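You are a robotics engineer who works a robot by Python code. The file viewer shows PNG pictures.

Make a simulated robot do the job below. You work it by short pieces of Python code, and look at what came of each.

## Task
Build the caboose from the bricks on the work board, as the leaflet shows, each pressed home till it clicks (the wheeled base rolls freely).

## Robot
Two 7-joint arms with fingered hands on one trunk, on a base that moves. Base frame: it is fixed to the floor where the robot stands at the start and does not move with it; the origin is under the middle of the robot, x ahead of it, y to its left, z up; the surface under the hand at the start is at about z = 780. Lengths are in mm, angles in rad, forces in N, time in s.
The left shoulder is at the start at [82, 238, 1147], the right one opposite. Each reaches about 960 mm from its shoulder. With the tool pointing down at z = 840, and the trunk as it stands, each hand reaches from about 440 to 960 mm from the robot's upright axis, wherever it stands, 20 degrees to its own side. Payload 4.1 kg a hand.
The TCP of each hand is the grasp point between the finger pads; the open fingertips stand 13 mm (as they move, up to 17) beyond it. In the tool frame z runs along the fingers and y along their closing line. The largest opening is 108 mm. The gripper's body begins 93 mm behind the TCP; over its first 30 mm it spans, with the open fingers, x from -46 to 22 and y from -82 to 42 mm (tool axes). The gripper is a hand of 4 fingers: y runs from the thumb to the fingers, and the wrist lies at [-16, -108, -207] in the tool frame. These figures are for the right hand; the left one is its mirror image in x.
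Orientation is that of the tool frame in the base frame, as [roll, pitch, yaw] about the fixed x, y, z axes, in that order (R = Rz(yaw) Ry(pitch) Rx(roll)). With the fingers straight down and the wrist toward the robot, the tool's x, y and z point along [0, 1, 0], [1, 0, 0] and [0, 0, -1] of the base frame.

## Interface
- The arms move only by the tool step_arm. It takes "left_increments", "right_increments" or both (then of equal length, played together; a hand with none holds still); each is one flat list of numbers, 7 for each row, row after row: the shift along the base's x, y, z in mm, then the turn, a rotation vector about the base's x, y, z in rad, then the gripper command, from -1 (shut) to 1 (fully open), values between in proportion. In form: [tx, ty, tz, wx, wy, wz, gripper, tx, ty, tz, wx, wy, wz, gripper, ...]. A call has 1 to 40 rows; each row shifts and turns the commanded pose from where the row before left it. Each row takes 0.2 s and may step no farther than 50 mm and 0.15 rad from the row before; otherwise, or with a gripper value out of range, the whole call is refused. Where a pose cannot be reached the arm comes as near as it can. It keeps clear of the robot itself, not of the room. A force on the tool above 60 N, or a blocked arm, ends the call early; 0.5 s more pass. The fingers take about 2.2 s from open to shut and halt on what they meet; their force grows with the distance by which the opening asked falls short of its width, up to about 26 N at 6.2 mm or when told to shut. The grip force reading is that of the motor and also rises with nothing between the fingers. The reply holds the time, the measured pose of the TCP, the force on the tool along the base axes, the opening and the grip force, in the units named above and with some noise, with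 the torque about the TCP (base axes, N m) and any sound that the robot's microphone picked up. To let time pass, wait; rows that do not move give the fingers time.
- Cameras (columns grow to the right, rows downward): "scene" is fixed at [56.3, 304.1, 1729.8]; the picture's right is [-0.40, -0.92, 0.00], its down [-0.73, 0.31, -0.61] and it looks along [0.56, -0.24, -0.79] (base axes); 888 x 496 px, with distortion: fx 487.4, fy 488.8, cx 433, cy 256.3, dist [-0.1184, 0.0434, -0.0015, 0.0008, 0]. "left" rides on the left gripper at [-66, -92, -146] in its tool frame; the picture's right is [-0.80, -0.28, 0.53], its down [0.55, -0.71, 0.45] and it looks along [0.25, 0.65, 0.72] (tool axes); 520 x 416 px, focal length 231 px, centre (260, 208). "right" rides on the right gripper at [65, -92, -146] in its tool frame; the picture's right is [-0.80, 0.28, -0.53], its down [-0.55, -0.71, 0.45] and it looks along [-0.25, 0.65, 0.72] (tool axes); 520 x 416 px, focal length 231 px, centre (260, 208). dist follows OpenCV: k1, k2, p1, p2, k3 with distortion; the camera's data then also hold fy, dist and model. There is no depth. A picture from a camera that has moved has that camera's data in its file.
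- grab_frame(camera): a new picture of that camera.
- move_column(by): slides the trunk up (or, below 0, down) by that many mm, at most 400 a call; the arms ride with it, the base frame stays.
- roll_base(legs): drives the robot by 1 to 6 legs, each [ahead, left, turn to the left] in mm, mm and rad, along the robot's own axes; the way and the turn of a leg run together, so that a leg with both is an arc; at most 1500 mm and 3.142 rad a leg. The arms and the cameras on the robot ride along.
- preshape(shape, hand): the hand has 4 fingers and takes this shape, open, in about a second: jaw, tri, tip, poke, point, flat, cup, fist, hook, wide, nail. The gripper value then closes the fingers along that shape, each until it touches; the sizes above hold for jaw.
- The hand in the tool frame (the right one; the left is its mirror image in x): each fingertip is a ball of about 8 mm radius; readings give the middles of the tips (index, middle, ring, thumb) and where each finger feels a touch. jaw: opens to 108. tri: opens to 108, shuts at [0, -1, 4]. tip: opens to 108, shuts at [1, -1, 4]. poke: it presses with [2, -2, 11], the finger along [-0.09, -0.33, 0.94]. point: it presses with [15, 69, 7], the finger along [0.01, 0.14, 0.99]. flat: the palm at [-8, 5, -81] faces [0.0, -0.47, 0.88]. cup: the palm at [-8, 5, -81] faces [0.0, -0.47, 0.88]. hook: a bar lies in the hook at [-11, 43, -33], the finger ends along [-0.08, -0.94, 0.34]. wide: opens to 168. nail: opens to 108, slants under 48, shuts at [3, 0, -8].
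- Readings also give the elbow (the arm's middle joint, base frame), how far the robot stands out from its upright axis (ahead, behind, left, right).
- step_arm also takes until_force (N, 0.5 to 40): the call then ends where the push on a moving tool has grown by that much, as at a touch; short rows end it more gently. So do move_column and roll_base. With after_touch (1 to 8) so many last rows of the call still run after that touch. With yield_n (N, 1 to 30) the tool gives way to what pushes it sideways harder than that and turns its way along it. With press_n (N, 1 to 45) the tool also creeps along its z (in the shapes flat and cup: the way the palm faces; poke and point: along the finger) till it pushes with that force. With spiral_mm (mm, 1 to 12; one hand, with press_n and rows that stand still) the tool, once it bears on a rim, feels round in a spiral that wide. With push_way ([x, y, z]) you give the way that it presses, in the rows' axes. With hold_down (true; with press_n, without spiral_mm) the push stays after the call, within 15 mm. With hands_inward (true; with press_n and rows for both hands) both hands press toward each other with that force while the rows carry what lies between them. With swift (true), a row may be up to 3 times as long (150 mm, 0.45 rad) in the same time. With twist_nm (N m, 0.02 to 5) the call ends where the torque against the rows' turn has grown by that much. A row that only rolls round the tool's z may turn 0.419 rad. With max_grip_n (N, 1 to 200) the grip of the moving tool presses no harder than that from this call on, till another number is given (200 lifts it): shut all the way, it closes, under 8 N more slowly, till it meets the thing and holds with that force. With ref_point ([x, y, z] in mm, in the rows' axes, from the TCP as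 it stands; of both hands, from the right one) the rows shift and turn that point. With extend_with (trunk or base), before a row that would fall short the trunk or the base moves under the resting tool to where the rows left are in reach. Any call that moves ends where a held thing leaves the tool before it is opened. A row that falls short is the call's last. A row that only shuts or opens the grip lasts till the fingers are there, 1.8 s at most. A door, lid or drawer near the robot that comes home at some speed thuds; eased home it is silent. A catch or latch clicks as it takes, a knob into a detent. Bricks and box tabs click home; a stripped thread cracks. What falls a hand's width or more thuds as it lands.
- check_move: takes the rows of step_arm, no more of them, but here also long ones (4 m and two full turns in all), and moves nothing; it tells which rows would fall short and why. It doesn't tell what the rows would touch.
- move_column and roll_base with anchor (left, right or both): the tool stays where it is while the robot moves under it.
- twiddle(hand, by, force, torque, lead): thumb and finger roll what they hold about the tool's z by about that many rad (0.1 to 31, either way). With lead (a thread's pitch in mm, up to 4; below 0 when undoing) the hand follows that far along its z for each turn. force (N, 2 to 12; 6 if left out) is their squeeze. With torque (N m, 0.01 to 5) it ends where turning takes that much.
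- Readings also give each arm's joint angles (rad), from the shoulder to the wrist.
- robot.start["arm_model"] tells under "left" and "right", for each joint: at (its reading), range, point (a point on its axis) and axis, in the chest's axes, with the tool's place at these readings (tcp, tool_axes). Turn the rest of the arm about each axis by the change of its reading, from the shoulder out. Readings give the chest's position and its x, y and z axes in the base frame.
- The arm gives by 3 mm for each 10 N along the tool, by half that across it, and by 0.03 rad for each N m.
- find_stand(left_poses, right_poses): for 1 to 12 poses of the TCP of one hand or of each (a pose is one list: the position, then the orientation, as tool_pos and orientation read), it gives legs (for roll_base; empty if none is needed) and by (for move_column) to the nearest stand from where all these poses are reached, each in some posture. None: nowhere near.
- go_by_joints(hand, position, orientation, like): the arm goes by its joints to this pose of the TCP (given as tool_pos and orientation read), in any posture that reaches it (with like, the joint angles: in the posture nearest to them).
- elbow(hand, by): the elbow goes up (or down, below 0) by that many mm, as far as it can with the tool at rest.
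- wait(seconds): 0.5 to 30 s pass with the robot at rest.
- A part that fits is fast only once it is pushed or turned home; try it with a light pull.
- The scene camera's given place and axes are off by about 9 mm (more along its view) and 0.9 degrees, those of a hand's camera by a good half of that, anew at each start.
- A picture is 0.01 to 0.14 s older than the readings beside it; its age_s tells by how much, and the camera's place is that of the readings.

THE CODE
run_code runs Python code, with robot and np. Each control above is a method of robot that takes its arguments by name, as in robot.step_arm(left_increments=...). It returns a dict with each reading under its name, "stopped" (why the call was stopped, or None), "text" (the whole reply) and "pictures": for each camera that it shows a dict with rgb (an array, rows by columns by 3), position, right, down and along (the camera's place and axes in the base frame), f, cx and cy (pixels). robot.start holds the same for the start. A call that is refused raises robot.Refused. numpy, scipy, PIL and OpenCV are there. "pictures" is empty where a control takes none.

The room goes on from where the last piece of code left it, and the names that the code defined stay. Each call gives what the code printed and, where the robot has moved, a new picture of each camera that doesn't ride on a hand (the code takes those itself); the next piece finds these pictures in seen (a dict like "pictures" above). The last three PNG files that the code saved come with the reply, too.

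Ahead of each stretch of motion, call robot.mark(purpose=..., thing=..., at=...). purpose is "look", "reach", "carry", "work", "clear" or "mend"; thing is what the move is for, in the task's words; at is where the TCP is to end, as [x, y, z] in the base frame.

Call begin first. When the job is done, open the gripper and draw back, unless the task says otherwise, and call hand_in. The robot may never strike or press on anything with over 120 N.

Request:
begin()

```text
The code runs in /workdir/runs/start0.
time: 0.0
left_tool_pos: [539.2, 379.3, 1078.1]
left_orientation: [-3.14, 0.001, 1.57]
left_wrist_force: [-0.3, 0.6, -0.5]
left_ft_torque: [-0.01, 0.01, -0.01]
left_grip_width: 107.6
left_grip_force: 0.1
left_shape: jaw
left_fingertips: [[-9.0, 60.1, 4.3], [10.1, 61.7, 4.2], [27.5, 61.4, -0.6], [6.9, -60.4, 2.3]]
left_joint angles: [0.586, 1.347, -0.079, 2.328, 1.255, -1.649, 0.909]
left_elbow: [215.4, 594.8, 1106.1]
right_tool_pos: [550.3, -113.6, 1060.8]
right_orientation: [-3.141, 0.002, 1.571]
right_wrist_force: [0.0, 0.2, 0.1]
right_ft_torque: [0.04, 0.0, 0.01]
right_grip_width: 107.6
right_grip_force: 0.1
right_shape: jaw
right_fingertips: [[9.5, 61.4, 4.8], [-9.2, 62.2, 4.7], [-27.8, 61.8, 0.0], [-6.6, -61.1, 2.4]]
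right_joint angles: [1.435, 0.993, -0.885, 2.04, -1.958, 1.693, -1.883]
right_elbow: [399.3, -455.6, 1208.2]
trunk travel left (down, up): [-650.0, 290.0]
robot x, y, heading: [-2.7, 1.4, 0.0]
stands out: [632.0, 289.0, 677.0, 530.0]
chest position: [3.7, 1.3, 1143.9]
chest axes: [[1.0, 0.0, -0.0037], [0.0, 1.0, -0.0009], [0.0037, 0.0009, 1.0]]
at 0 s; pictures: scene
```

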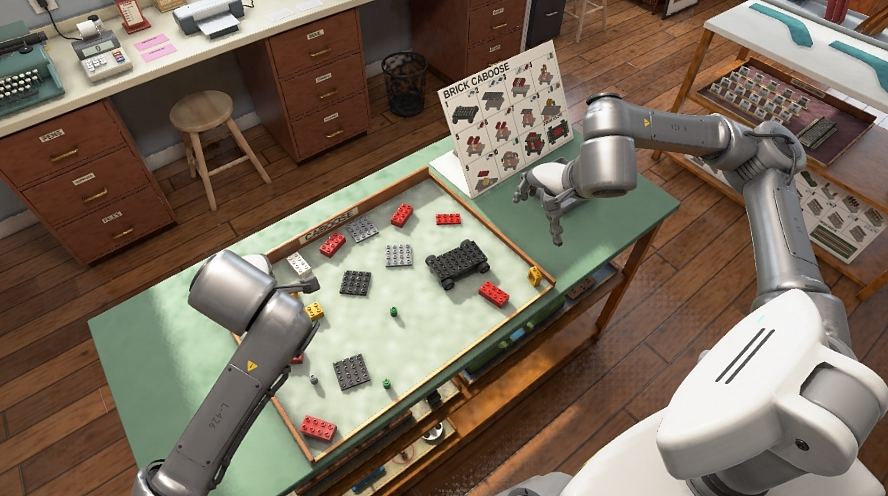

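```python
from PIL import Image
import cv2
print(robot.start.keys())
def save(p,name,s=1,box=None):
    im=Image.fromarray(p['rgb'] if isinstance(p,dict) else p)
    if box: im=im.crop(box)
    if s!=1: im=im.resize((int(im.width*s),int(im.height*s)),Image.LANCZOS)
    im.save(name)
def grab(c):
    r=robot.grab_frame(camera=c)
    return r['pictures'][c]
P0={c:grab(c) for c in ['scene','left','right']}
for c,p in P0.items(): print(c,{k:v for k,v in p.items() if k!='rgb'})
save(P0['left'],'l.png',2);save(P0['right'],'r.png',2);save(P0['scene'],'s.png',5,(420,30,600,210))
print(robot.start['arm_model'])
```

```text
dict_keys(['stopped', 'text', 'time', 'left_tool_pos', 'left_orientation', 'left_wrist_force', 'left_ft_torque', 'left_grip_width', 'left_grip_force', 'left_shape', 'left_fingertips', 'left_joint angles', 'left_elbow', 'right_tool_pos', 'right_orientation', 'right_wrist_force', 'right_ft_torque', 'right_grip_width', 'right_grip_force', 'right_shape', 'right_fingertips', 'right_joint angles', 'right_elbow', 'trunk travel left (down, up)', 'robot x, y, heading', 'stands out', 'chest position', 'chest axes', 'pictures', 'arm_model'])
scene {'position': array([  56.3,  304.1, 1729.8]), 'right': array([-0.3957, -0.9184,  0.    ]), 'down': array([-0.7289,  0.314 , -0.6084]), 'along': array([ 0.5587, -0.2407, -0.7937]), 'f': 487.4, 'cx': 433.0, 'cy': 256.3, 'fy': 488.8, 'dist': array([-0.1184,  0.0434, -0.0015,  0.0008,  0.    ]), 'model': 'radial', 'age_s': 0.037}
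left {'position': array([ 448.1,  312.7, 1224.9]), 'right': array([-0.2837, -0.7988, -0.5304]), 'down': array([-0.7063,  0.5482, -0.4479]), 'along': array([ 0.6486,  0.2475, -0.7198]), 'f': 230.9, 'cx': 260.0, 'cy': 208.0, 'age_s': 0.056}
right {'position': array([ 457.7,  -48.4, 1205.5]), 'right': array([ 0.2844, -0.7971,  0.5327]), 'down': array([-0.7066, -0.5498, -0.4454]), 'along': array([ 0.6479, -0.2498, -0.7196]), 'f': 230.9, 'cx': 260.0, 'cy': 208.0, 'age_s': 0.05}
{'left': {'at': [0.58713, 1.34774, -0.07924, 2.32792, 1.25454, -1.64986, 0.91019], 'range': [[-1.15192, 2.96706], [-0.40143, 2.56563], [-2.56563, 2.56563], [0.03491, 2.51327], [-2.86234, 2.86234], [-2.00713, 2.00713], [-3.00197, 3.00197]], 'point': [[65.8, 164.6, 0.7], [77.8, 237.1, 4.3], [109.7, 346.3, -11.7], [211.3, 595.3, -34.5], [282.8, 529.9, 18.2], [422.3, 393.3, 146.6], [455.6, 393.3, 102.9]], 'axis': [[0.0011, -0.9551, -0.2964], [0.8306, -0.1642, 0.5321], [-0.2772, -0.9506, 0.1394], [0.4157, -0.2495, -0.8746], [-0.4391, 0.7871, -0.4332], [-0.6277, -0.6138, -0.4788], [-0.606, -0.0007, 0.7955]], 'slides': [False, False, False, False, False, False, False], 'tcp': [531.6, 377.2, -59.8], 'tool_axes': [[-0.0006, 1.0, 0.0004], [1.0, 0.0006, 0.0052], [0.0052, 0.0005, -1.0]]}, 'right': {'at': [1.43484, 0.99327, -0.88418, 2.03994, -1.95774, 1.69297, -1.88269], 'range': [[-1.15192, 2.96706], [-0.40143, 2.56563], [-2.56563, 2.56563], [0.03491, 2.51327], [-2.86234, 2.86234], [-2.00713, 2.00713], [-3.00197, 3.00197]], 'point': [[65.8, -166.7, 0.4], [87.3, -234.8, 18.4], [174.8, -308.4, 28.9], [397.0, -457.2, 64.8], [444.4, -365.0, 102.4], [432.8, -133.0, 128.2], [466.2, -132.9, 84.5]], 'axis': [[-0.0011, -0.9556, 0.2946], [-0.1321, -0.2919, -0.9473], [0.7617, -0.6414, 0.0915], [-0.2999, -0.2239, 0.9273], [0.1679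, 0.9445, 0.2824], [-0.7564, 0.3071, -0.5775], [0.607, 0.0007, -0.7947]], 'slides': [False, False, False, False, False, False, False], 'tcp': [542.3, -116.6, -78.1], 'tool_axes': [[-0.0002, 1.0, 0.0007], [1.0, 0.0001, 0.0065], [0.0065, 0.0007, -1.0]]}}
at 0 s; pictures: l.png, r.png, s.png
```

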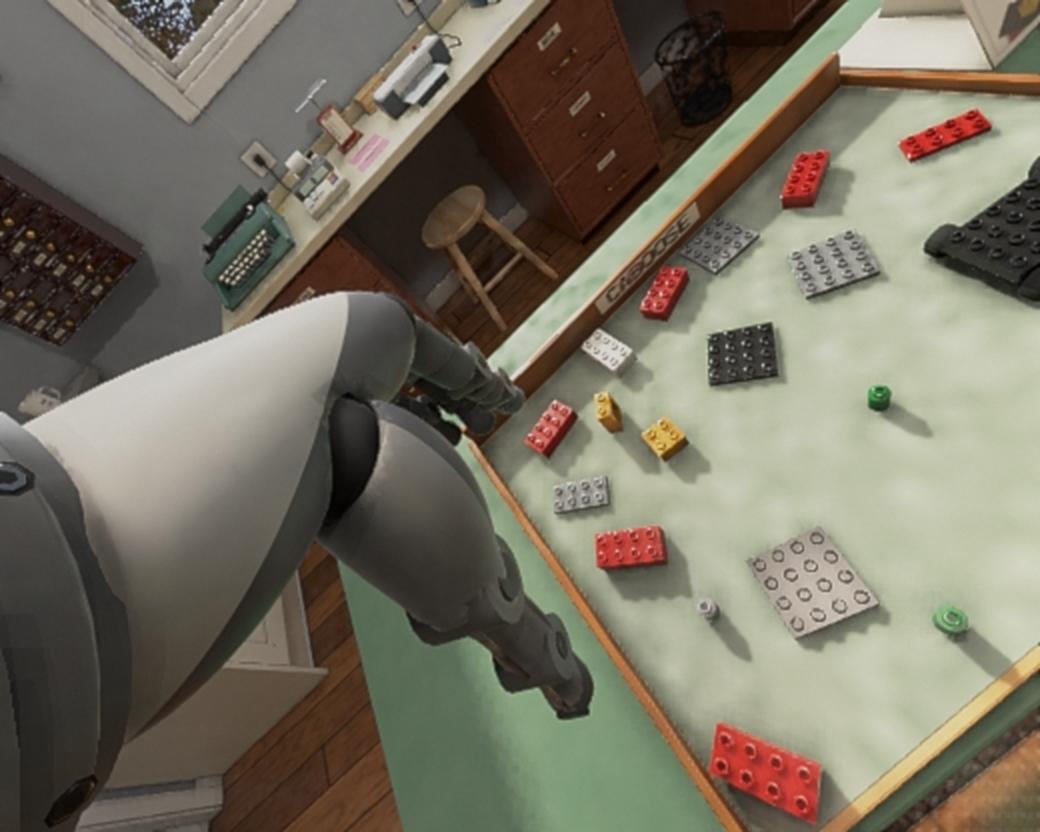

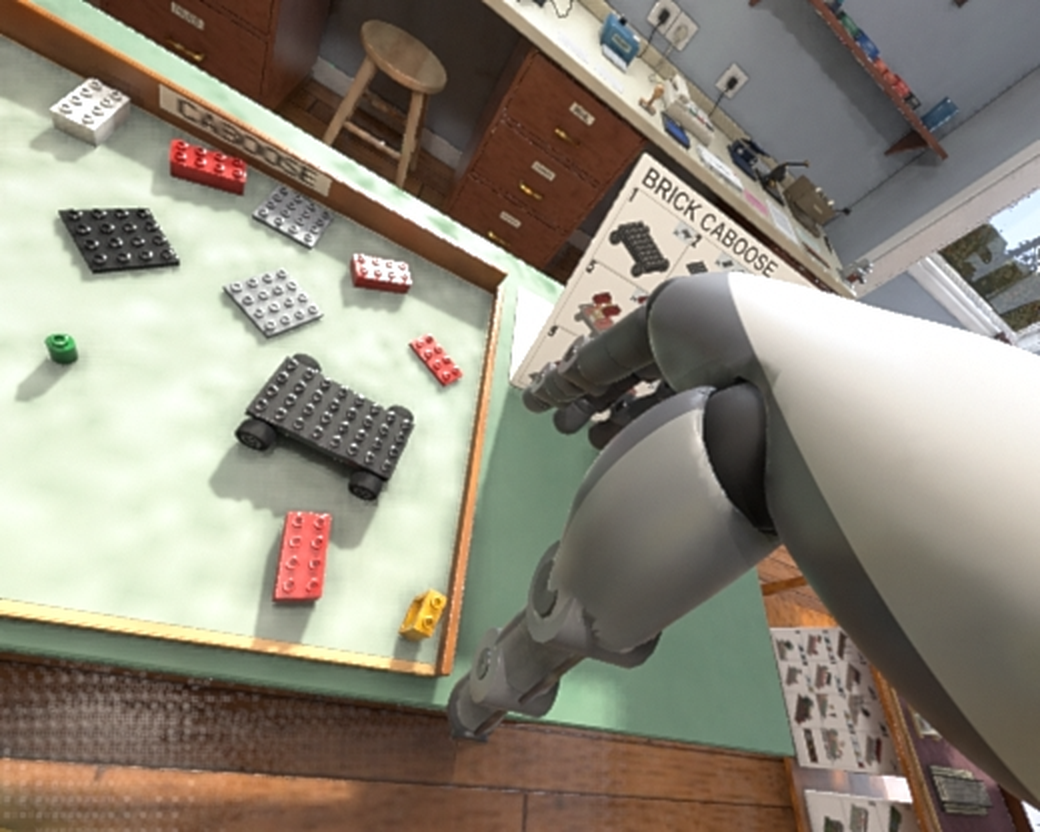

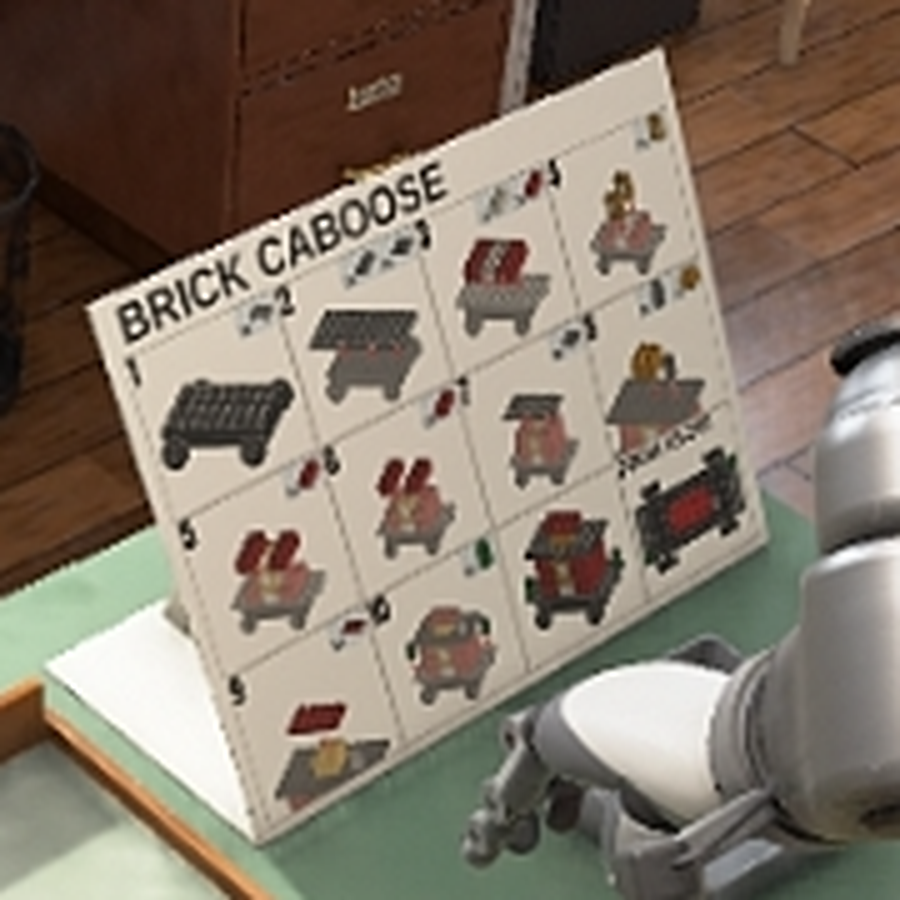

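```python
from scipy.spatial.transform import Rotation as Rot
np.set_printoptions(precision=2,suppress=True,linewidth=150)
def ray(p,u,v):
    if 'dist' in p and p.get('dist') is not None:
        K=np.array([[p['f'],0,p['cx']],[0,p.get('fy',p['f']),p['cy']],[0,0,1.]])
        x,y=cv2.undistortPoints(np.array([[[u,v]]],float),K,np.array(p['dist'],float))[0,0]
    else: x,y=(u-p['cx'])/p['f'],(v-p['cy'])/p['f']
    d=np.array(p['right'])*x+np.array(p['down'])*y+np.array(p['along'])
    return np.array(p['position'],float),d/np.linalg.norm(d)
def onz(p,u,v,z):
    o,d=ray(p,u,v); return o+d*(z-o[2])/d[2]
def proj(p,X):
    X=np.atleast_2d(np.array(X,float))-p['position']
    c=np.stack([X@p['right'],X@p['down'],X@p['along']],1)
    x=c[:,0]/c[:,2];y=c[:,1]/c[:,2]
    if 'dist' in p and p.get('dist') is not None:
        k1,k2,p1,p2,k3=p['dist'];r2=x*x+y*y;g=1+k1*r2+k2*r2*r2+k3*r2**3
        x,y=x*g+2*p1*x*y+p2*(r2+2*x*x),y*g+p1*(r2+2*y*y)+2*p2*x*y
    return np.stack([p['cx']+p['f']*x,p['cy']+p.get('fy',p['f'])*y],1)
def tri(obs):
    A=np.zeros((3,3));b=np.zeros(3);rs=[]
    for p,u,v in obs:
        o,d=ray(p,u,v);M=np.eye(3)-np.outer(d,d);A+=M;b+=M@o;rs.append((o,M))
    X=np.linalg.solve(A,b)
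    return X,[round(float(np.linalg.norm(M@(X-o))),1) for o,M in rs]
def avg(c,n=8):
    ps=[grab(c) for i in range(n)]
    p=dict(ps[-1]);p['rgb']=np.mean([q['rgb'].astype(float) for q in ps],0).round().astype(np.uint8)
    for k in ['position','right','down','along']: p[k]=np.mean([q[k] for q in ps],0)
    return p
A0={c:avg(c,12) for c in ['scene','left','right']}
S,L,R=A0['scene'],A0['left'],A0['right']
print('leaflet TL',tri([(S,437.5,91),(R,322.5,76.5)]))
print('leaflet BL',tri([(S,471.5,199),(R,255.5,192)]))
print('green',tri([(S,393.7,311),(R,31,174),(L,439.5,199)]))
print('blk plate',tri([(S,355.5,283),(R,59.5,119.5),(L,371,177)]))
for n,(u,v) in dict(a=(313,463),b=(555,285),c=(429,168)).items(): print(n,onz(S,u,v,790))
print(onz(S,573,138,785))
save(S,'s.png',3.5,(260,150,570,470))
save(S,'s2.png',7,(430,35,580,205))
```

```text
leaflet TL (array([ 996.66, -117.  , 1048.58]), [5.3, 5.3])
leaflet BL (array([ 878.42, -166.11,  770.92]), [7.0, 7.0])
green (array([616.45, 162.93, 798.07]), [8.8, 3.6, 5.7])
blk plate (array([726.62, 215.69, 794.05]), [9.9, 3.6, 6.3])
a [359.29 418.8  790.  ]
b [ 527.16 -209.73  790.  ]
c [1010.66  -94.68  790.  ]
[ 968.78 -554.46  785.  ]
at 0 s; pictures: s.png, s2.png
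```

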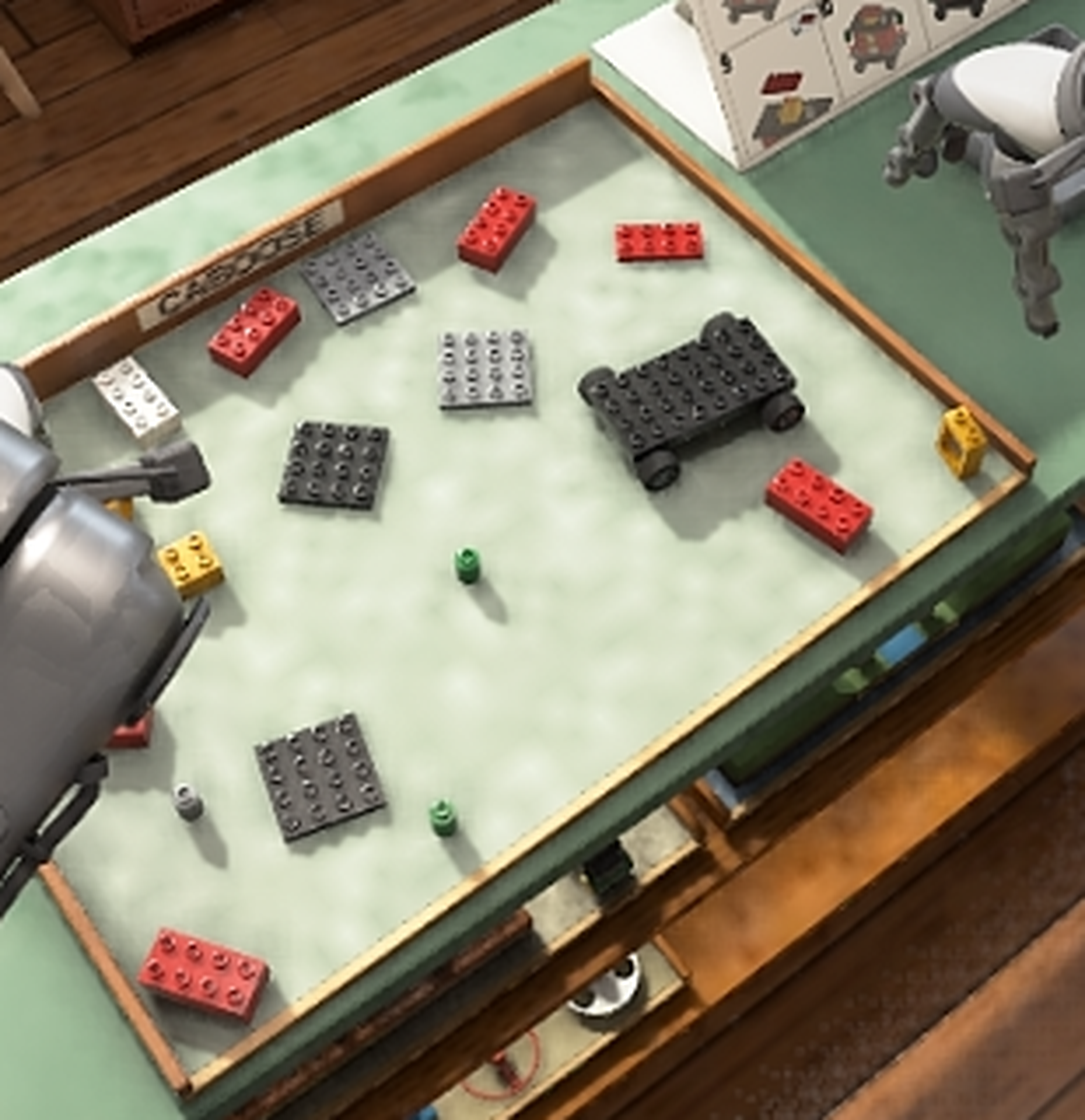

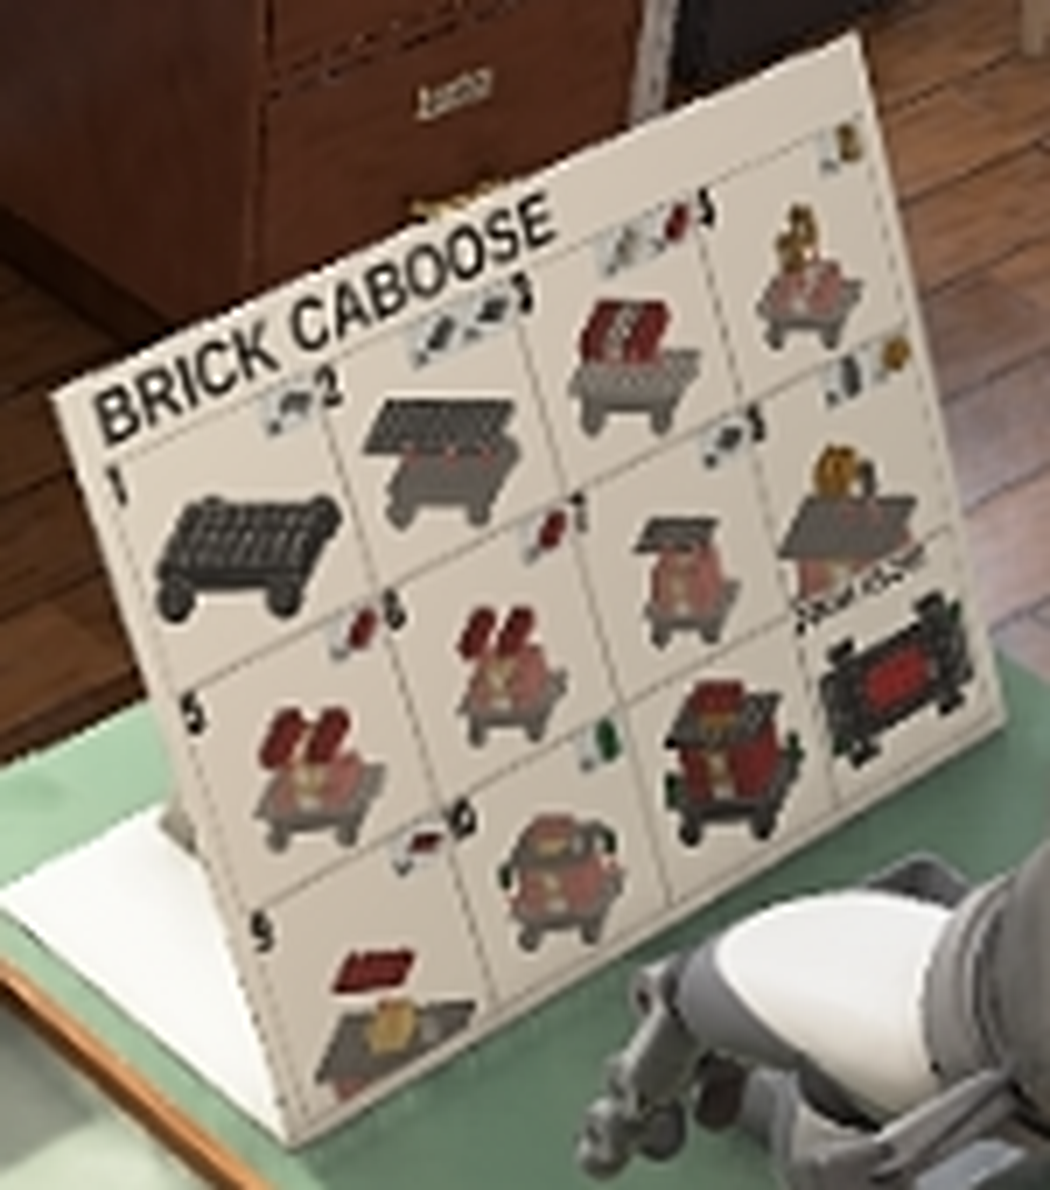

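```python
# leaflet corners in the scene picture
cs=np.array([[430+50/7,35+393/7],[430+857/7,35+30/7],[430+1008/7,35+717/7],[430+292/7,35+1148/7]])-0.5
from scipy.optimize import least_squares
def leaf_pts(q):
    x,y,yaw,tilt,W,H=q
    r=np.array([np.sin(yaw),-np.cos(yaw),0]);b=np.array([np.cos(yaw),np.sin(yaw),0])
    up=b*np.sin(tilt)+np.array([0,0,np.cos(tilt)])
    BL=np.array([x,y,780.])
    return np.array([BL+up*H,BL+up*H+r*W,BL+r*W,BL])
sol=least_squares(lambda q:(proj(S,leaf_pts(q))-cs).ravel(),[878,-166,.25,.4,400,300])
print(sol.x,sol.fun); LP=leaf_pts(sol.x);print(LP)
def rect(p,LP,s=3,mar=10):
    W=np.linalg.norm(LP[1]-LP[0]);H=np.linalg.norm(LP[3]-LP[0])
    r=(LP[1]-LP[0])/W;d=(LP[3]-LP[0])/H
    a,b=np.meshgrid(np.arange(-mar,W+mar,1/s),np.arange(-mar,H+mar,1/s))
    X=LP[0]+a.reshape(-1,1)*r+b.reshape(-1,1)*d
    uv=proj(p,X).reshape(a.shape+(2,)).astype(np.float32)
    return cv2.remap(p['rgb'],uv[...,0],uv[...,1],cv2.INTER_LANCZOS4)
save(rect(S,LP),'s.png')
def topview(p,z,x0,x1,y0,y1,s=2):
    # picture with x up, y to the left
    b,a=np.meshgrid(np.arange(y1,y0,-1/s),np.arange(x1,x0,-1/s))
    X=np.stack([a.ravel(),b.ravel(),np.full(a.size,z)],1)
    uv=proj(p,X).reshape(a.shape+(2,)).astype(np.float32)
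    return cv2.remap(p['rgb'],uv[...,0],uv[...,1],cv2.INTER_CUBIC)
save(topview(S,792,330,1050,-260,600,1.4),'t.png')
save(R,'r.png',5,(100,150,250,270))
```

```text
[ 864.88 -157.03    0.27    0.53  421.25  297.77] [-0.05  0.14  0.03 -0.14 -0.03  0.13  0.05 -0.14]
[[1010.92 -116.7  1036.34]
 [1123.04 -522.75 1036.34]
 [ 977.   -563.08  780.  ]
 [ 864.88 -157.03  780.  ]]
at 0 s; pictures: s.png, t.png, r.png
```

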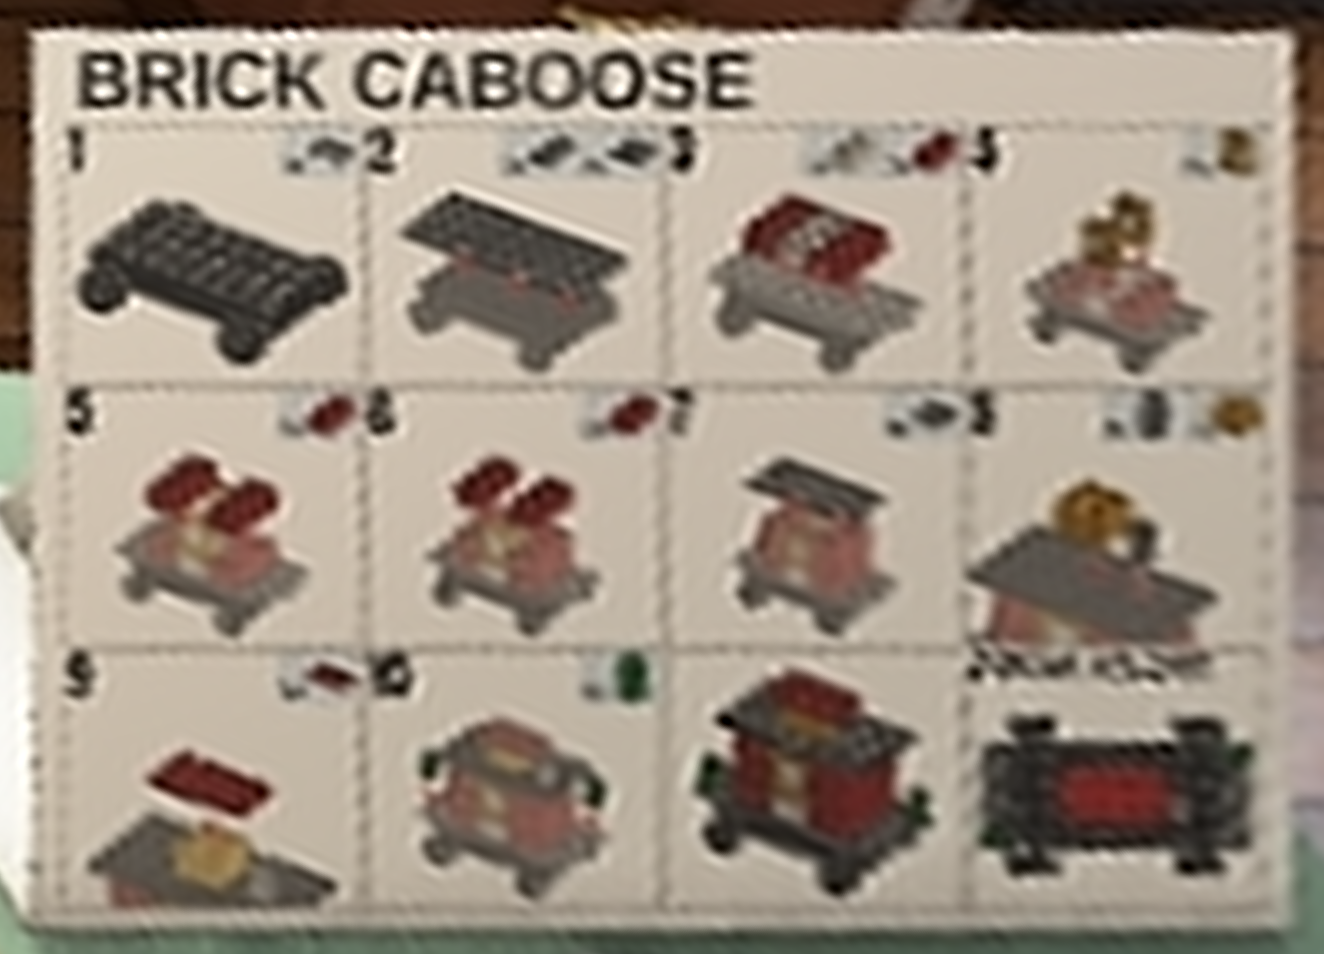

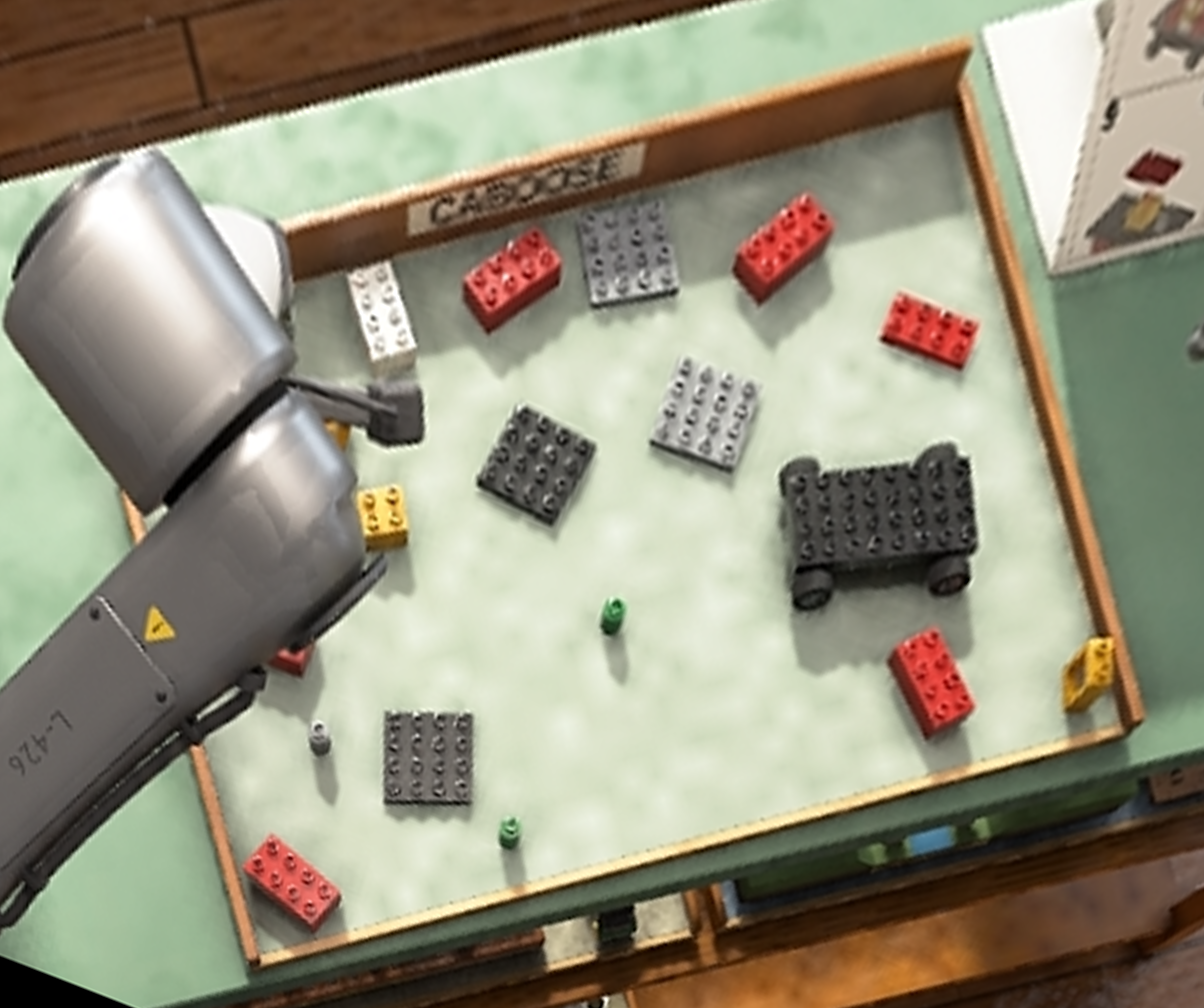

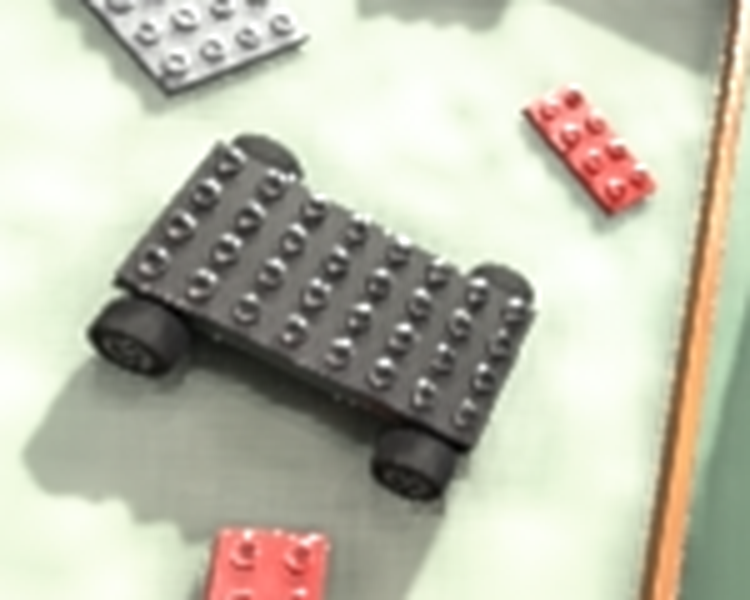

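```python
def Rm(rpy): return Rot.from_euler('xyz',rpy).as_matrix()
st=robot.start
def campose(hand,pos,Rt):
    sg=1 if hand=='right' else -1
    c=CAMT[hand]
    return dict(position=pos+Rt@c['position'],right=Rt@c['right'],down=Rt@c['down'],along=Rt@c['along'],f=230.9,cx=260.,cy=208.)
CAMT={}
for h in ['left','right']:
    Rt=Rm(st[h+'_orientation']);p=A0[h]
    CAMT[h]=dict(position=Rt.T@(p['position']-st[h+'_tool_pos']),right=Rt.T@p['right'],down=Rt.T@p['down'],along=Rt.T@p['along'])
    print(h,CAMT[h])
maskR=np.zeros((416,520),np.uint8)
cv2.fillPoly(maskR,[(np.array([[520,395],[650,290],[720,262],[1040,340],[1040,832],[900,700],[775,550],[650,670],[480,750],[440,715],[545,550],[585,460],[550,430]])/2).astype(np.int32)],1)
rr=(LP[1]-LP[0])/np.linalg.norm(LP[1]-LP[0]);dd=(LP[3]-LP[0])/np.linalg.norm(LP[3]-LP[0]);nn=np.cross(dd,rr);print(nn)
cells={i+1:LP[0]+rr*(60+100*(i%4))+dd*(78+87*(i//4)) for i in range(12)}
HP=np.array([[x,y,z] for x in(-40,20) for y in (-70,72) for z in (-60,12)]+[[65,-92,-146],[85,-92,-130],[-16,-108,-207]],float)
def evalpose(pos,Rt):
    c=campose('right',pos,Rt);out={}
    for k,X in cells.items():
        pts=np.array([X+a*rr+b*dd for a,b in[(-35,-30),(35,-30),(35,30),(-35,30),(0,0)]])
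        if ((pts-c['position'])@c['along']).min()<10: out[k]=0;continue
        uv=proj(c,pts)
        if uv.min()<0 or uv[:,0].max()>519 or uv[:,1].max()>415 or maskR[uv[:,1].astype(int),uv[:,0].astype(int)].any(): out[k]=0;continue
        J=np.array([(uv[1]-uv[0]+uv[2]-uv[3])/140,(uv[3]-uv[0]+uv[2]-uv[1])/120])
        out[k]=np.linalg.svd(J)[1][1]*.5+np.sqrt(abs(np.linalg.det(J)))*.5
    W=pos+HP@Rt.T
    return out,((W-LP[0])@nn).min(),W[:,2].min()-780
R0=Rm([np.pi,0,np.pi/2])
rng=np.random.default_rng(0);cands=[]
for i in range(30000):
    pos=np.array([rng.uniform(750,1020),rng.uniform(-600,-150),rng.uniform(820,1100)])
    yaw,pit,rol=rng.uniform(-.9,.5),rng.uniform(-.9,.1),rng.uniform(-.4,.4)
    Rt=Rot.from_euler('xyz',[rol,pit,yaw]).as_matrix()@R0
    W=pos+HP@Rt.T
    if ((W-LP[0])@nn).min()<45 or W[:,2].min()<825 or ((W-LP[0])@nn).min()>100: continue
    o,c1,c2=evalpose(pos,Rt);cands.append((pos,(rol,pit,yaw),np.array(list(o.values()))))
print(len(cands))
V=np.array([c[2] for c in cands])
for sel in [[1,2,3,4,5,6,7,8,9,10,11,12],[2,3,4,7,8],[8,10,11,12],[7,8,11,12],[2,3,5,6,9,10],[2,3,4,7,8,11,12]]:
    i=np.argmax(V[:,np.array(sel)-1].min(1));print(sel,cands[i][0],np.array(cands[i][1]),V[i])
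```

```text
left {'position': array([ -66.82,  -91.28, -146.59]), 'right': array([-0.8 , -0.28,  0.53]), 'down': array([ 0.55, -0.71,  0.45]), 'along': array([0.25, 0.65, 0.72])}
right {'position': array([  64.93,  -92.67, -144.78]), 'right': array([-0.8 ,  0.28, -0.53]), 'down': array([-0.55, -0.71,  0.45]), 'along': array([-0.25,  0.65,  0.72])}
[-0.83 -0.23  0.51]
6038
[1, 2, 3, 4, 5, 6, 7, 8, 9, 10, 11, 12] [ 907.66 -591.48  935.69] [ 0.16 -0.38  0.48] [0.62 0.64 0.66 0.68 0.64 0.66 0.68 0.7  0.65 0.67 0.69 0.71]
[2, 3, 4, 7, 8] [ 994.06 -491.71 1045.48] [-0.03 -0.65  0.5 ] [0.   0.88 0.88 0.87 0.   0.   1.03 1.01 0.   0.   0.   0.  ]
[8, 10, 11, 12] [ 886.22 -555.07  862.18] [ 0.15 -0.14  0.15] [0.   0.   0.   0.   0.   0.   0.99 0.88 0.   1.01 0.91 0.82]
[7, 8, 11, 12] [ 956.65 -565.94  939.15] [ 0.37 -0.48 -0.03] [0.   0.   0.94 0.83 0.   0.   1.01 0.89 0.   0.   1.08 0.94]
[2, 3, 5, 6, 9, 10] [ 880.56 -440.63  904.31] [ 0.25 -0.2   0.15] [0.   0.93 0.86 0.   0.95 0.88 0.   0.   0.88 0.82 0.76 0.  ]
[2, 3, 4, 7, 8, 11, 12] [ 977.45 -520.04 1004.36] [ 0.03 -0.5   0.34] [0.   0.94 0.87 0.82 0.   0.   0.95 0.88 0.   0.   1.04 0.95]
at 0 s; pictures: none, as the robot has not moved
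```

```python
from scipy.spatial.transform import Slerp
LAST=dict(robot.start); GRIP={'left':1.,'right':1.}
def upd(r):
    global LAST
    for k,v in r.items():
        if k!='pictures': LAST[k]=v
    return r
def pose(h): return np.array(LAST[h+'_tool_pos'],float),Rm(LAST[h+'_orientation'])
def mkrows(h,wps,grip=None,step=40,ang=0.12,start=None,n=None,rnd=0,ease=True,gspan=(0,1)):
    """rows along a polyline of (pos,R) waypoints, corners rounded"""
    p0,R0_=start if start is not None else pose(h)
    Ps=[p0]+[np.array(w[0],float) for w in wps];Rs=[R0_]+[w[1] for w in wps]
    seg=[max(np.linalg.norm(Ps[i+1]-Ps[i])/step,Rot.from_matrix(Rs[i+1]@Rs[i].T).magnitude()/ang,1e-3) for i in range(len(wps))]
    T=np.r_[0,np.cumsum(seg)]
    if n is None: n=int(np.ceil(T[-1]+(1 if ease and T[-1]>1.5 else 0)))
    n=max(n,1)
    w=np.ones(n)
    if ease and n>=3: w[0]=.55;w[-1]=.45
    t=np.r_[0,np.cumsum(w)]/w.sum()*T[-1];t[-1]=T[-1]
    P=np.stack([np.interp(t,T,[p[i] for p in Ps]) for i in range(3)],1)
    for k in range(rnd):
        P[1:-1]=(P[:-2]+2*P[1:-1]+P[2:])/4
    RR=Slerp(T,Rot.from_matrix(np.array(Rs)))(np.clip(t,0,T[-1]))
    g0=GRIP[h];g1=g0 if grip is None else grip
    rows=[]
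    for i in range(n):
        a=np.clip(((i+1)/n-gspan[0])/(gspan[1]-gspan[0]),0,1)
        rows.append(list(P[i+1]-P[i])+list((RR[i+1]*RR[i].inv()).as_rotvec())+[g0+(g1-g0)*a])
    return np.array(rows)
def show(r,hs=('left','right')):
    print('t',r.get('time'),'stopped:',r.get('stopped'))
    for h in hs:
        print(' ',h,'pos',r[h+'_tool_pos'],'ori',r[h+'_orientation'],'F',r[h+'_wrist_force'],'T',r[h+'_ft_torque'],'w',r[h+'_grip_width'],'gf',r[h+'_grip_force'])
    known=set(robot.start.keys())
    for k in r:
        if k not in known: print('  ',k,':',r[k])
def run(left=None,right=None,quiet=False,**kw):
    a={}
    if left is not None: a['left_increments']=[float(x) for x in np.ravel(left)]
    if right is not None: a['right_increments']=[float(x) for x in np.ravel(right)]
    r=upd(robot.step_arm(**a,**kw))
    if left is not None: GRIP['left']=float(np.ravel(left)[-1])
    if right is not None: GRIP['right']=float(np.ravel(right)[-1])
    if not quiet: show(r,[h for h,x in (('left',left),('right',right)) if x is not None])
    return r
def chk(left=None,right=None):
    a={}
    if left is not None: a['left_increments']=[float(x) for x in np.ravel(left)]
    if right is not None: a['right_increments']=[float(x) for x in np.ravel(right)]
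    r=robot.check_move(**a);print(r['text']);return r
RA=Rot.from_euler('xyz',[.25,-.22,.15]).as_matrix()@R0;pA=np.array([880,-440,910.])
RB=Rot.from_euler('xyz',[.35,-.48,0]).as_matrix()@R0;pB=np.array([955,-560,942.])
print(evalpose(pA,RA));print(evalpose(pB,RB))
rows=mkrows('right',[(pA,RA),(pB,RB)]);print(len(rows))
r=chk(right=rows)
```

```text
({1: 0, 2: np.float64(0.9035680671926947), 3: np.float64(0.8339778397818733), 4: 0, 5: np.float64(0.9241771273997526), 6: np.float64(0.8603627946809542), 7: 0, 8: 0, 9: np.float64(0.870974904866495), 10: np.float64(0.8119420160955575), 11: np.float64(0.755167467049779), 12: 0}, np.float64(55.34366232801745), np.float64(93.71958074104191))
({1: 0, 2: 0, 3: np.float64(0.919238471058601), 4: np.float64(0.8211479527197233), 5: 0, 6: 0, 7: np.float64(0.9878046717289589), 8: np.float64(0.8809965235079189), 9: 0, 10: 0, 11: np.float64(1.051822410031845), 12: np.float64(0.9242526176306657)}, np.float64(50.715119076855224), np.float64(107.51088721957444))
17
right hand would fall short: row 10, 11, 12, 13, 14, 15, 16, 17 (row 10: joint 7 at its end (1 is at the shoulder); short by 28.0 mm and 0.017 rad; no clear posture reaches the last pose from here; it does with the base 200.0 mm ahead and 0.0 to the left; with extend_with the robot looks for a place from which the rows are in reach)
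right fingertips at the last pose, as now bent (base frame): [[1008.0, -553.0, 971.0], [1011.0, -570.0, 965.0], [1013.0, -589.0, 963.0], [901.0, -568.0, 911.0]]
at 0 s; pictures: scene
```

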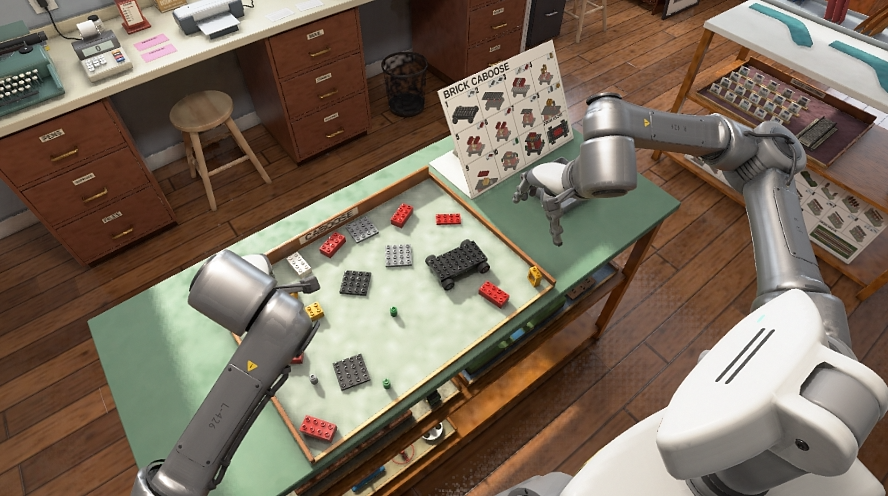

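```python
AM=robot.start['arm_model']
def chest():
    return np.array(LAST['chest position'],float),np.array(LAST['chest axes'],float).T
def fk(h,q,ch=None,full=False):
    m=AM[h];Rr=np.eye(3);t=np.zeros(3);pts=[];axs=[]
    for i in range(7):
        a=np.array(m['axis'][i]);p=np.array(m['point'][i])
        pts.append(Rr@p+t);axs.append(Rr@a)
        Ri=Rot.from_rotvec(a/np.linalg.norm(a)*(q[i]-m['at'][i])).as_matrix()
        t=Rr@(p-Ri@p)+t;Rr=Rr@Ri
    cp,cR=ch if ch is not None else chest()
    pos=cp+cR@(Rr@np.array(m['tcp'])+t);Rt=cR@Rr@np.array(m['tool_axes']).T
    if full: return pos,Rt,cp+np.array(pts)@cR.T,np.array(axs)@cR.T
    return pos,Rt
for h in ['left','right']: print(fk(h,LAST[h+'_joint angles'])[0],LAST[h+'_tool_pos'])
def ik(h,pos,Rt,q0=None,ch=None,it=60,mar=0.08):
    q=np.array(LAST[h+'_joint angles'] if q0 is None else q0,float);rg=np.array(AM[h]['range'])
    for k in range(it):
        p,Rr,pts,axs=fk(h,q,ch,True)
        e=np.r_[(pos-p)/300,Rot.from_matrix(Rt@Rr.T).as_rotvec()]
        if np.linalg.norm(e)<1e-3 and k>5: break
        J=np.r_[np.cross(axs,p-pts).T/300,axs.T]
        mid=rg.mean(1);half=(rg[:,1]-rg[:,0])/2
        z=-0.1*((q-mid)/half)**5
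        Ji=J.T@np.linalg.inv(J@J.T+1e-3*np.eye(6))
        dq=Ji@e+(np.eye(7)-Ji@J)@z
        dq*=min(1,.3/(abs(dq).max()+1e-9));q=np.clip(q+dq,rg[:,0]+mar,rg[:,1]-mar)
    return q,np.linalg.norm(e[:3])*300,np.linalg.norm(e[3:])
print(ik('right',pA,RA));print(ik('right',pB,RB))
for p_,R_ in [(pA,RA),(pB,RB)]:
    print(robot.find_stand(right_poses=[list(p_)+list(Rot.from_matrix(R_).as_euler('xyz'))])['text'])
```

```text
[ 535.01  378.2  1081.24] [539.2, 379.3, 1078.1]
[ 545.68 -115.35 1063.63] [550.3, -113.6, 1060.8]
(array([ 1.33,  0.62, -1.07,  0.11, -0.94,  1.06, -2.92]), np.float64(182.38558279039398), np.float64(0.9556843495671906))
(array([ 1.35,  0.78, -2.46,  0.36,  1.1 ,  0.75, -2.92]), np.float64(155.65918357944716), np.float64(1.4486893759153476))
legs: [[150.0, -75.0, 0.0]]
by: 0.0
legs: [[150.0, -225.0, 0.0]]
by: 0.0
at 0 s; pictures: scene
```

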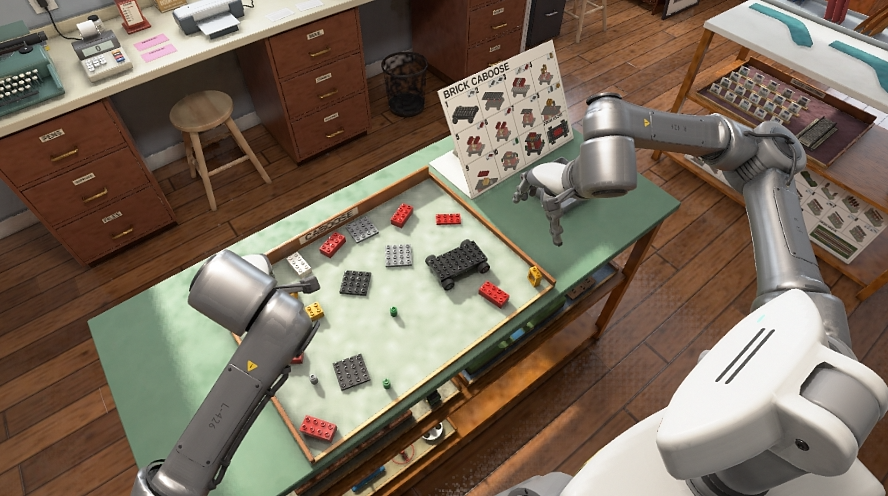

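```python
DOFF={h:np.array(robot.start[h+'_tool_pos'])-fk(h,robot.start[h+'_joint angles'])[0] for h in ['left','right']}
def ik(h,pos,Rt,q0=None,ch=None,mar=0.1,w=0.02):
    q0=np.array(LAST[h+'_joint angles'] if q0 is None else q0,float);rg=np.array(AM[h]['range'])
    lo,hi=rg[:,0]+mar,rg[:,1]-mar
    def f(q):
        p,Rr=fk(h,q,ch);return np.r_[(p+DOFF[h]-pos)/100,Rot.from_matrix(Rr@Rt.T).as_rotvec()*2,w*(q-q0)]
    def jac(q):
        p,Rr,pts,axs=fk(h,q,ch,True)
        return np.r_[np.cross(axs,p-pts).T/100,axs.T*2,w*np.eye(7)]
    s=least_squares(f,np.clip(q0,lo+1e-3,hi-1e-3),jac=jac,bounds=(lo,hi),max_nfev=40)
    return s.x,np.linalg.norm(s.fun[:3])*100,np.linalg.norm(s.fun[3:6])/2
import time
t=time.time();print(ik('right',pA,RA),time.time()-t)
print(ik('right',pA,RA,q0=[1.3,.6,-.8,1,1.2,-1.2,1.2]))
print(ik('right',pB,RB,q0=[1.3,.6,-.8,1,1.2,-1.2,1.2]))
for y in (-300,-100,50,200):
  for x in (550,670,800,870):
    o=''
    for yaw in np.arange(-2.0,2.01,.4):
        Rt=Rot.from_euler('z',yaw).as_matrix()@R0
        q,e1,e2=ik('right',np.array([x,y,800.]),Rt)
        o+='A' if e1<2 and e2<.02 else '.'
    o+='  '
    for yaw in np.arange(-2.0,2.01,.4):
        Rt=Rot.from_euler('z',yaw).as_matrix()@R0
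        q,e1,e2=ik('right',np.array([x,y,800.]),Rt,q0=[1.0,1,-.5,1.8,1.2,-1.5,1.2])
        o+='B' if e1<2 and e2<.02 else '.'
    print(x,y,o)
```

```text
(array([ 1.19,  1.08, -1.27,  0.92, -1.57,  0.44, -2.9 ]), np.float64(28.44404852108274), np.float64(0.3174204271190579)) 0.08590459823608398
(array([ 1.1 ,  0.8 , -0.57,  0.71,  1.46, -0.9 , -0.24]), np.float64(0.0746170612459258), np.float64(0.0004952834639054772))
(array([ 1.18,  0.77, -0.34,  0.36,  1.58, -0.61, -0.61]), np.float64(39.85624340295733), np.float64(0.16894242464818035))
550 -300 AAAAAAAA...  ..BBBBBBBBB
670 -300 AAAAAAA....  .BBBBBBBBBB
800 -300 .AAAAA.....  .BBBBBBBB..
870 -300 ...AA......  ...BBBB....
550 -100 AAAAAAAAAA.  ...BBBBBBBB
670 -100 AAAAAAA.AA.  BBBBBBBBBBB
800 -100 ..AAAAA....  ..BBBBBBB..
870 -100 ....AA.....  ...BBBBB...
550 50 AAAAAAAA.AA  .B.BBBBBBBB
670 50 .AAAAAAA.A.  .BBBBBBBBBB
800 50 ....AAA....  ...BBBBBB..
870 50 ...........  ...........
550 200 ..AAAAAAA.A  ..BBBBBBBBB
670 200 ...AAAAA.A.  ...BBBBBBB.
800 200 ...........  ...........
870 200 ...........  ...........
at 0 s; pictures: none, as the robot has not moved
```

```python
save(S,'s.png',2.5,(400,250,888,496))
for z in (200,300,400,500):
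    print(z,[onz(S,u,v,z)[:2] for u,v in [(575,478),(600,450),(640,420),(505,492),(540,474)]])
print('table edge',[onz(S,u,v,775)[:2] for u,v in [(680,205),(560,290),(320,478)]])
print('leg',[onz(S,u,v,0)[:2] for u,v in [(597,337)]])
save(L,'l.png',4,(250,130,400,320))
```

```text
200 [array([ 193.85, -219.96]), array([ 232.59, -336.59]), array([ 257.51, -510.43]), array([245.8 ,  -8.62]), array([ 248.31, -129.3 ])]
300 [array([ 184.86, -185.7 ]), array([ 221.06, -294.71]), array([ 244.36, -457.19]), array([233.42,  11.82]), array([ 235.76, -100.97])]
400 [array([ 175.87, -151.45]), array([ 209.54, -252.83]), array([ 231.21, -403.94]), array([221.03,  32.26]), array([223.21, -72.64])]
500 [array([ 166.88, -117.19]), array([ 198.02, -210.95]), array([ 218.05, -350.7 ]), array([208.64,  52.71]), array([210.66, -44.31])]
table edge [array([ 621.08, -683.95]), array([ 517.67, -221.33]), array([332.36, 416.02])]
leg [array([ 637.29, -665.02])]
at 0 s; pictures: s.png, l.png
```

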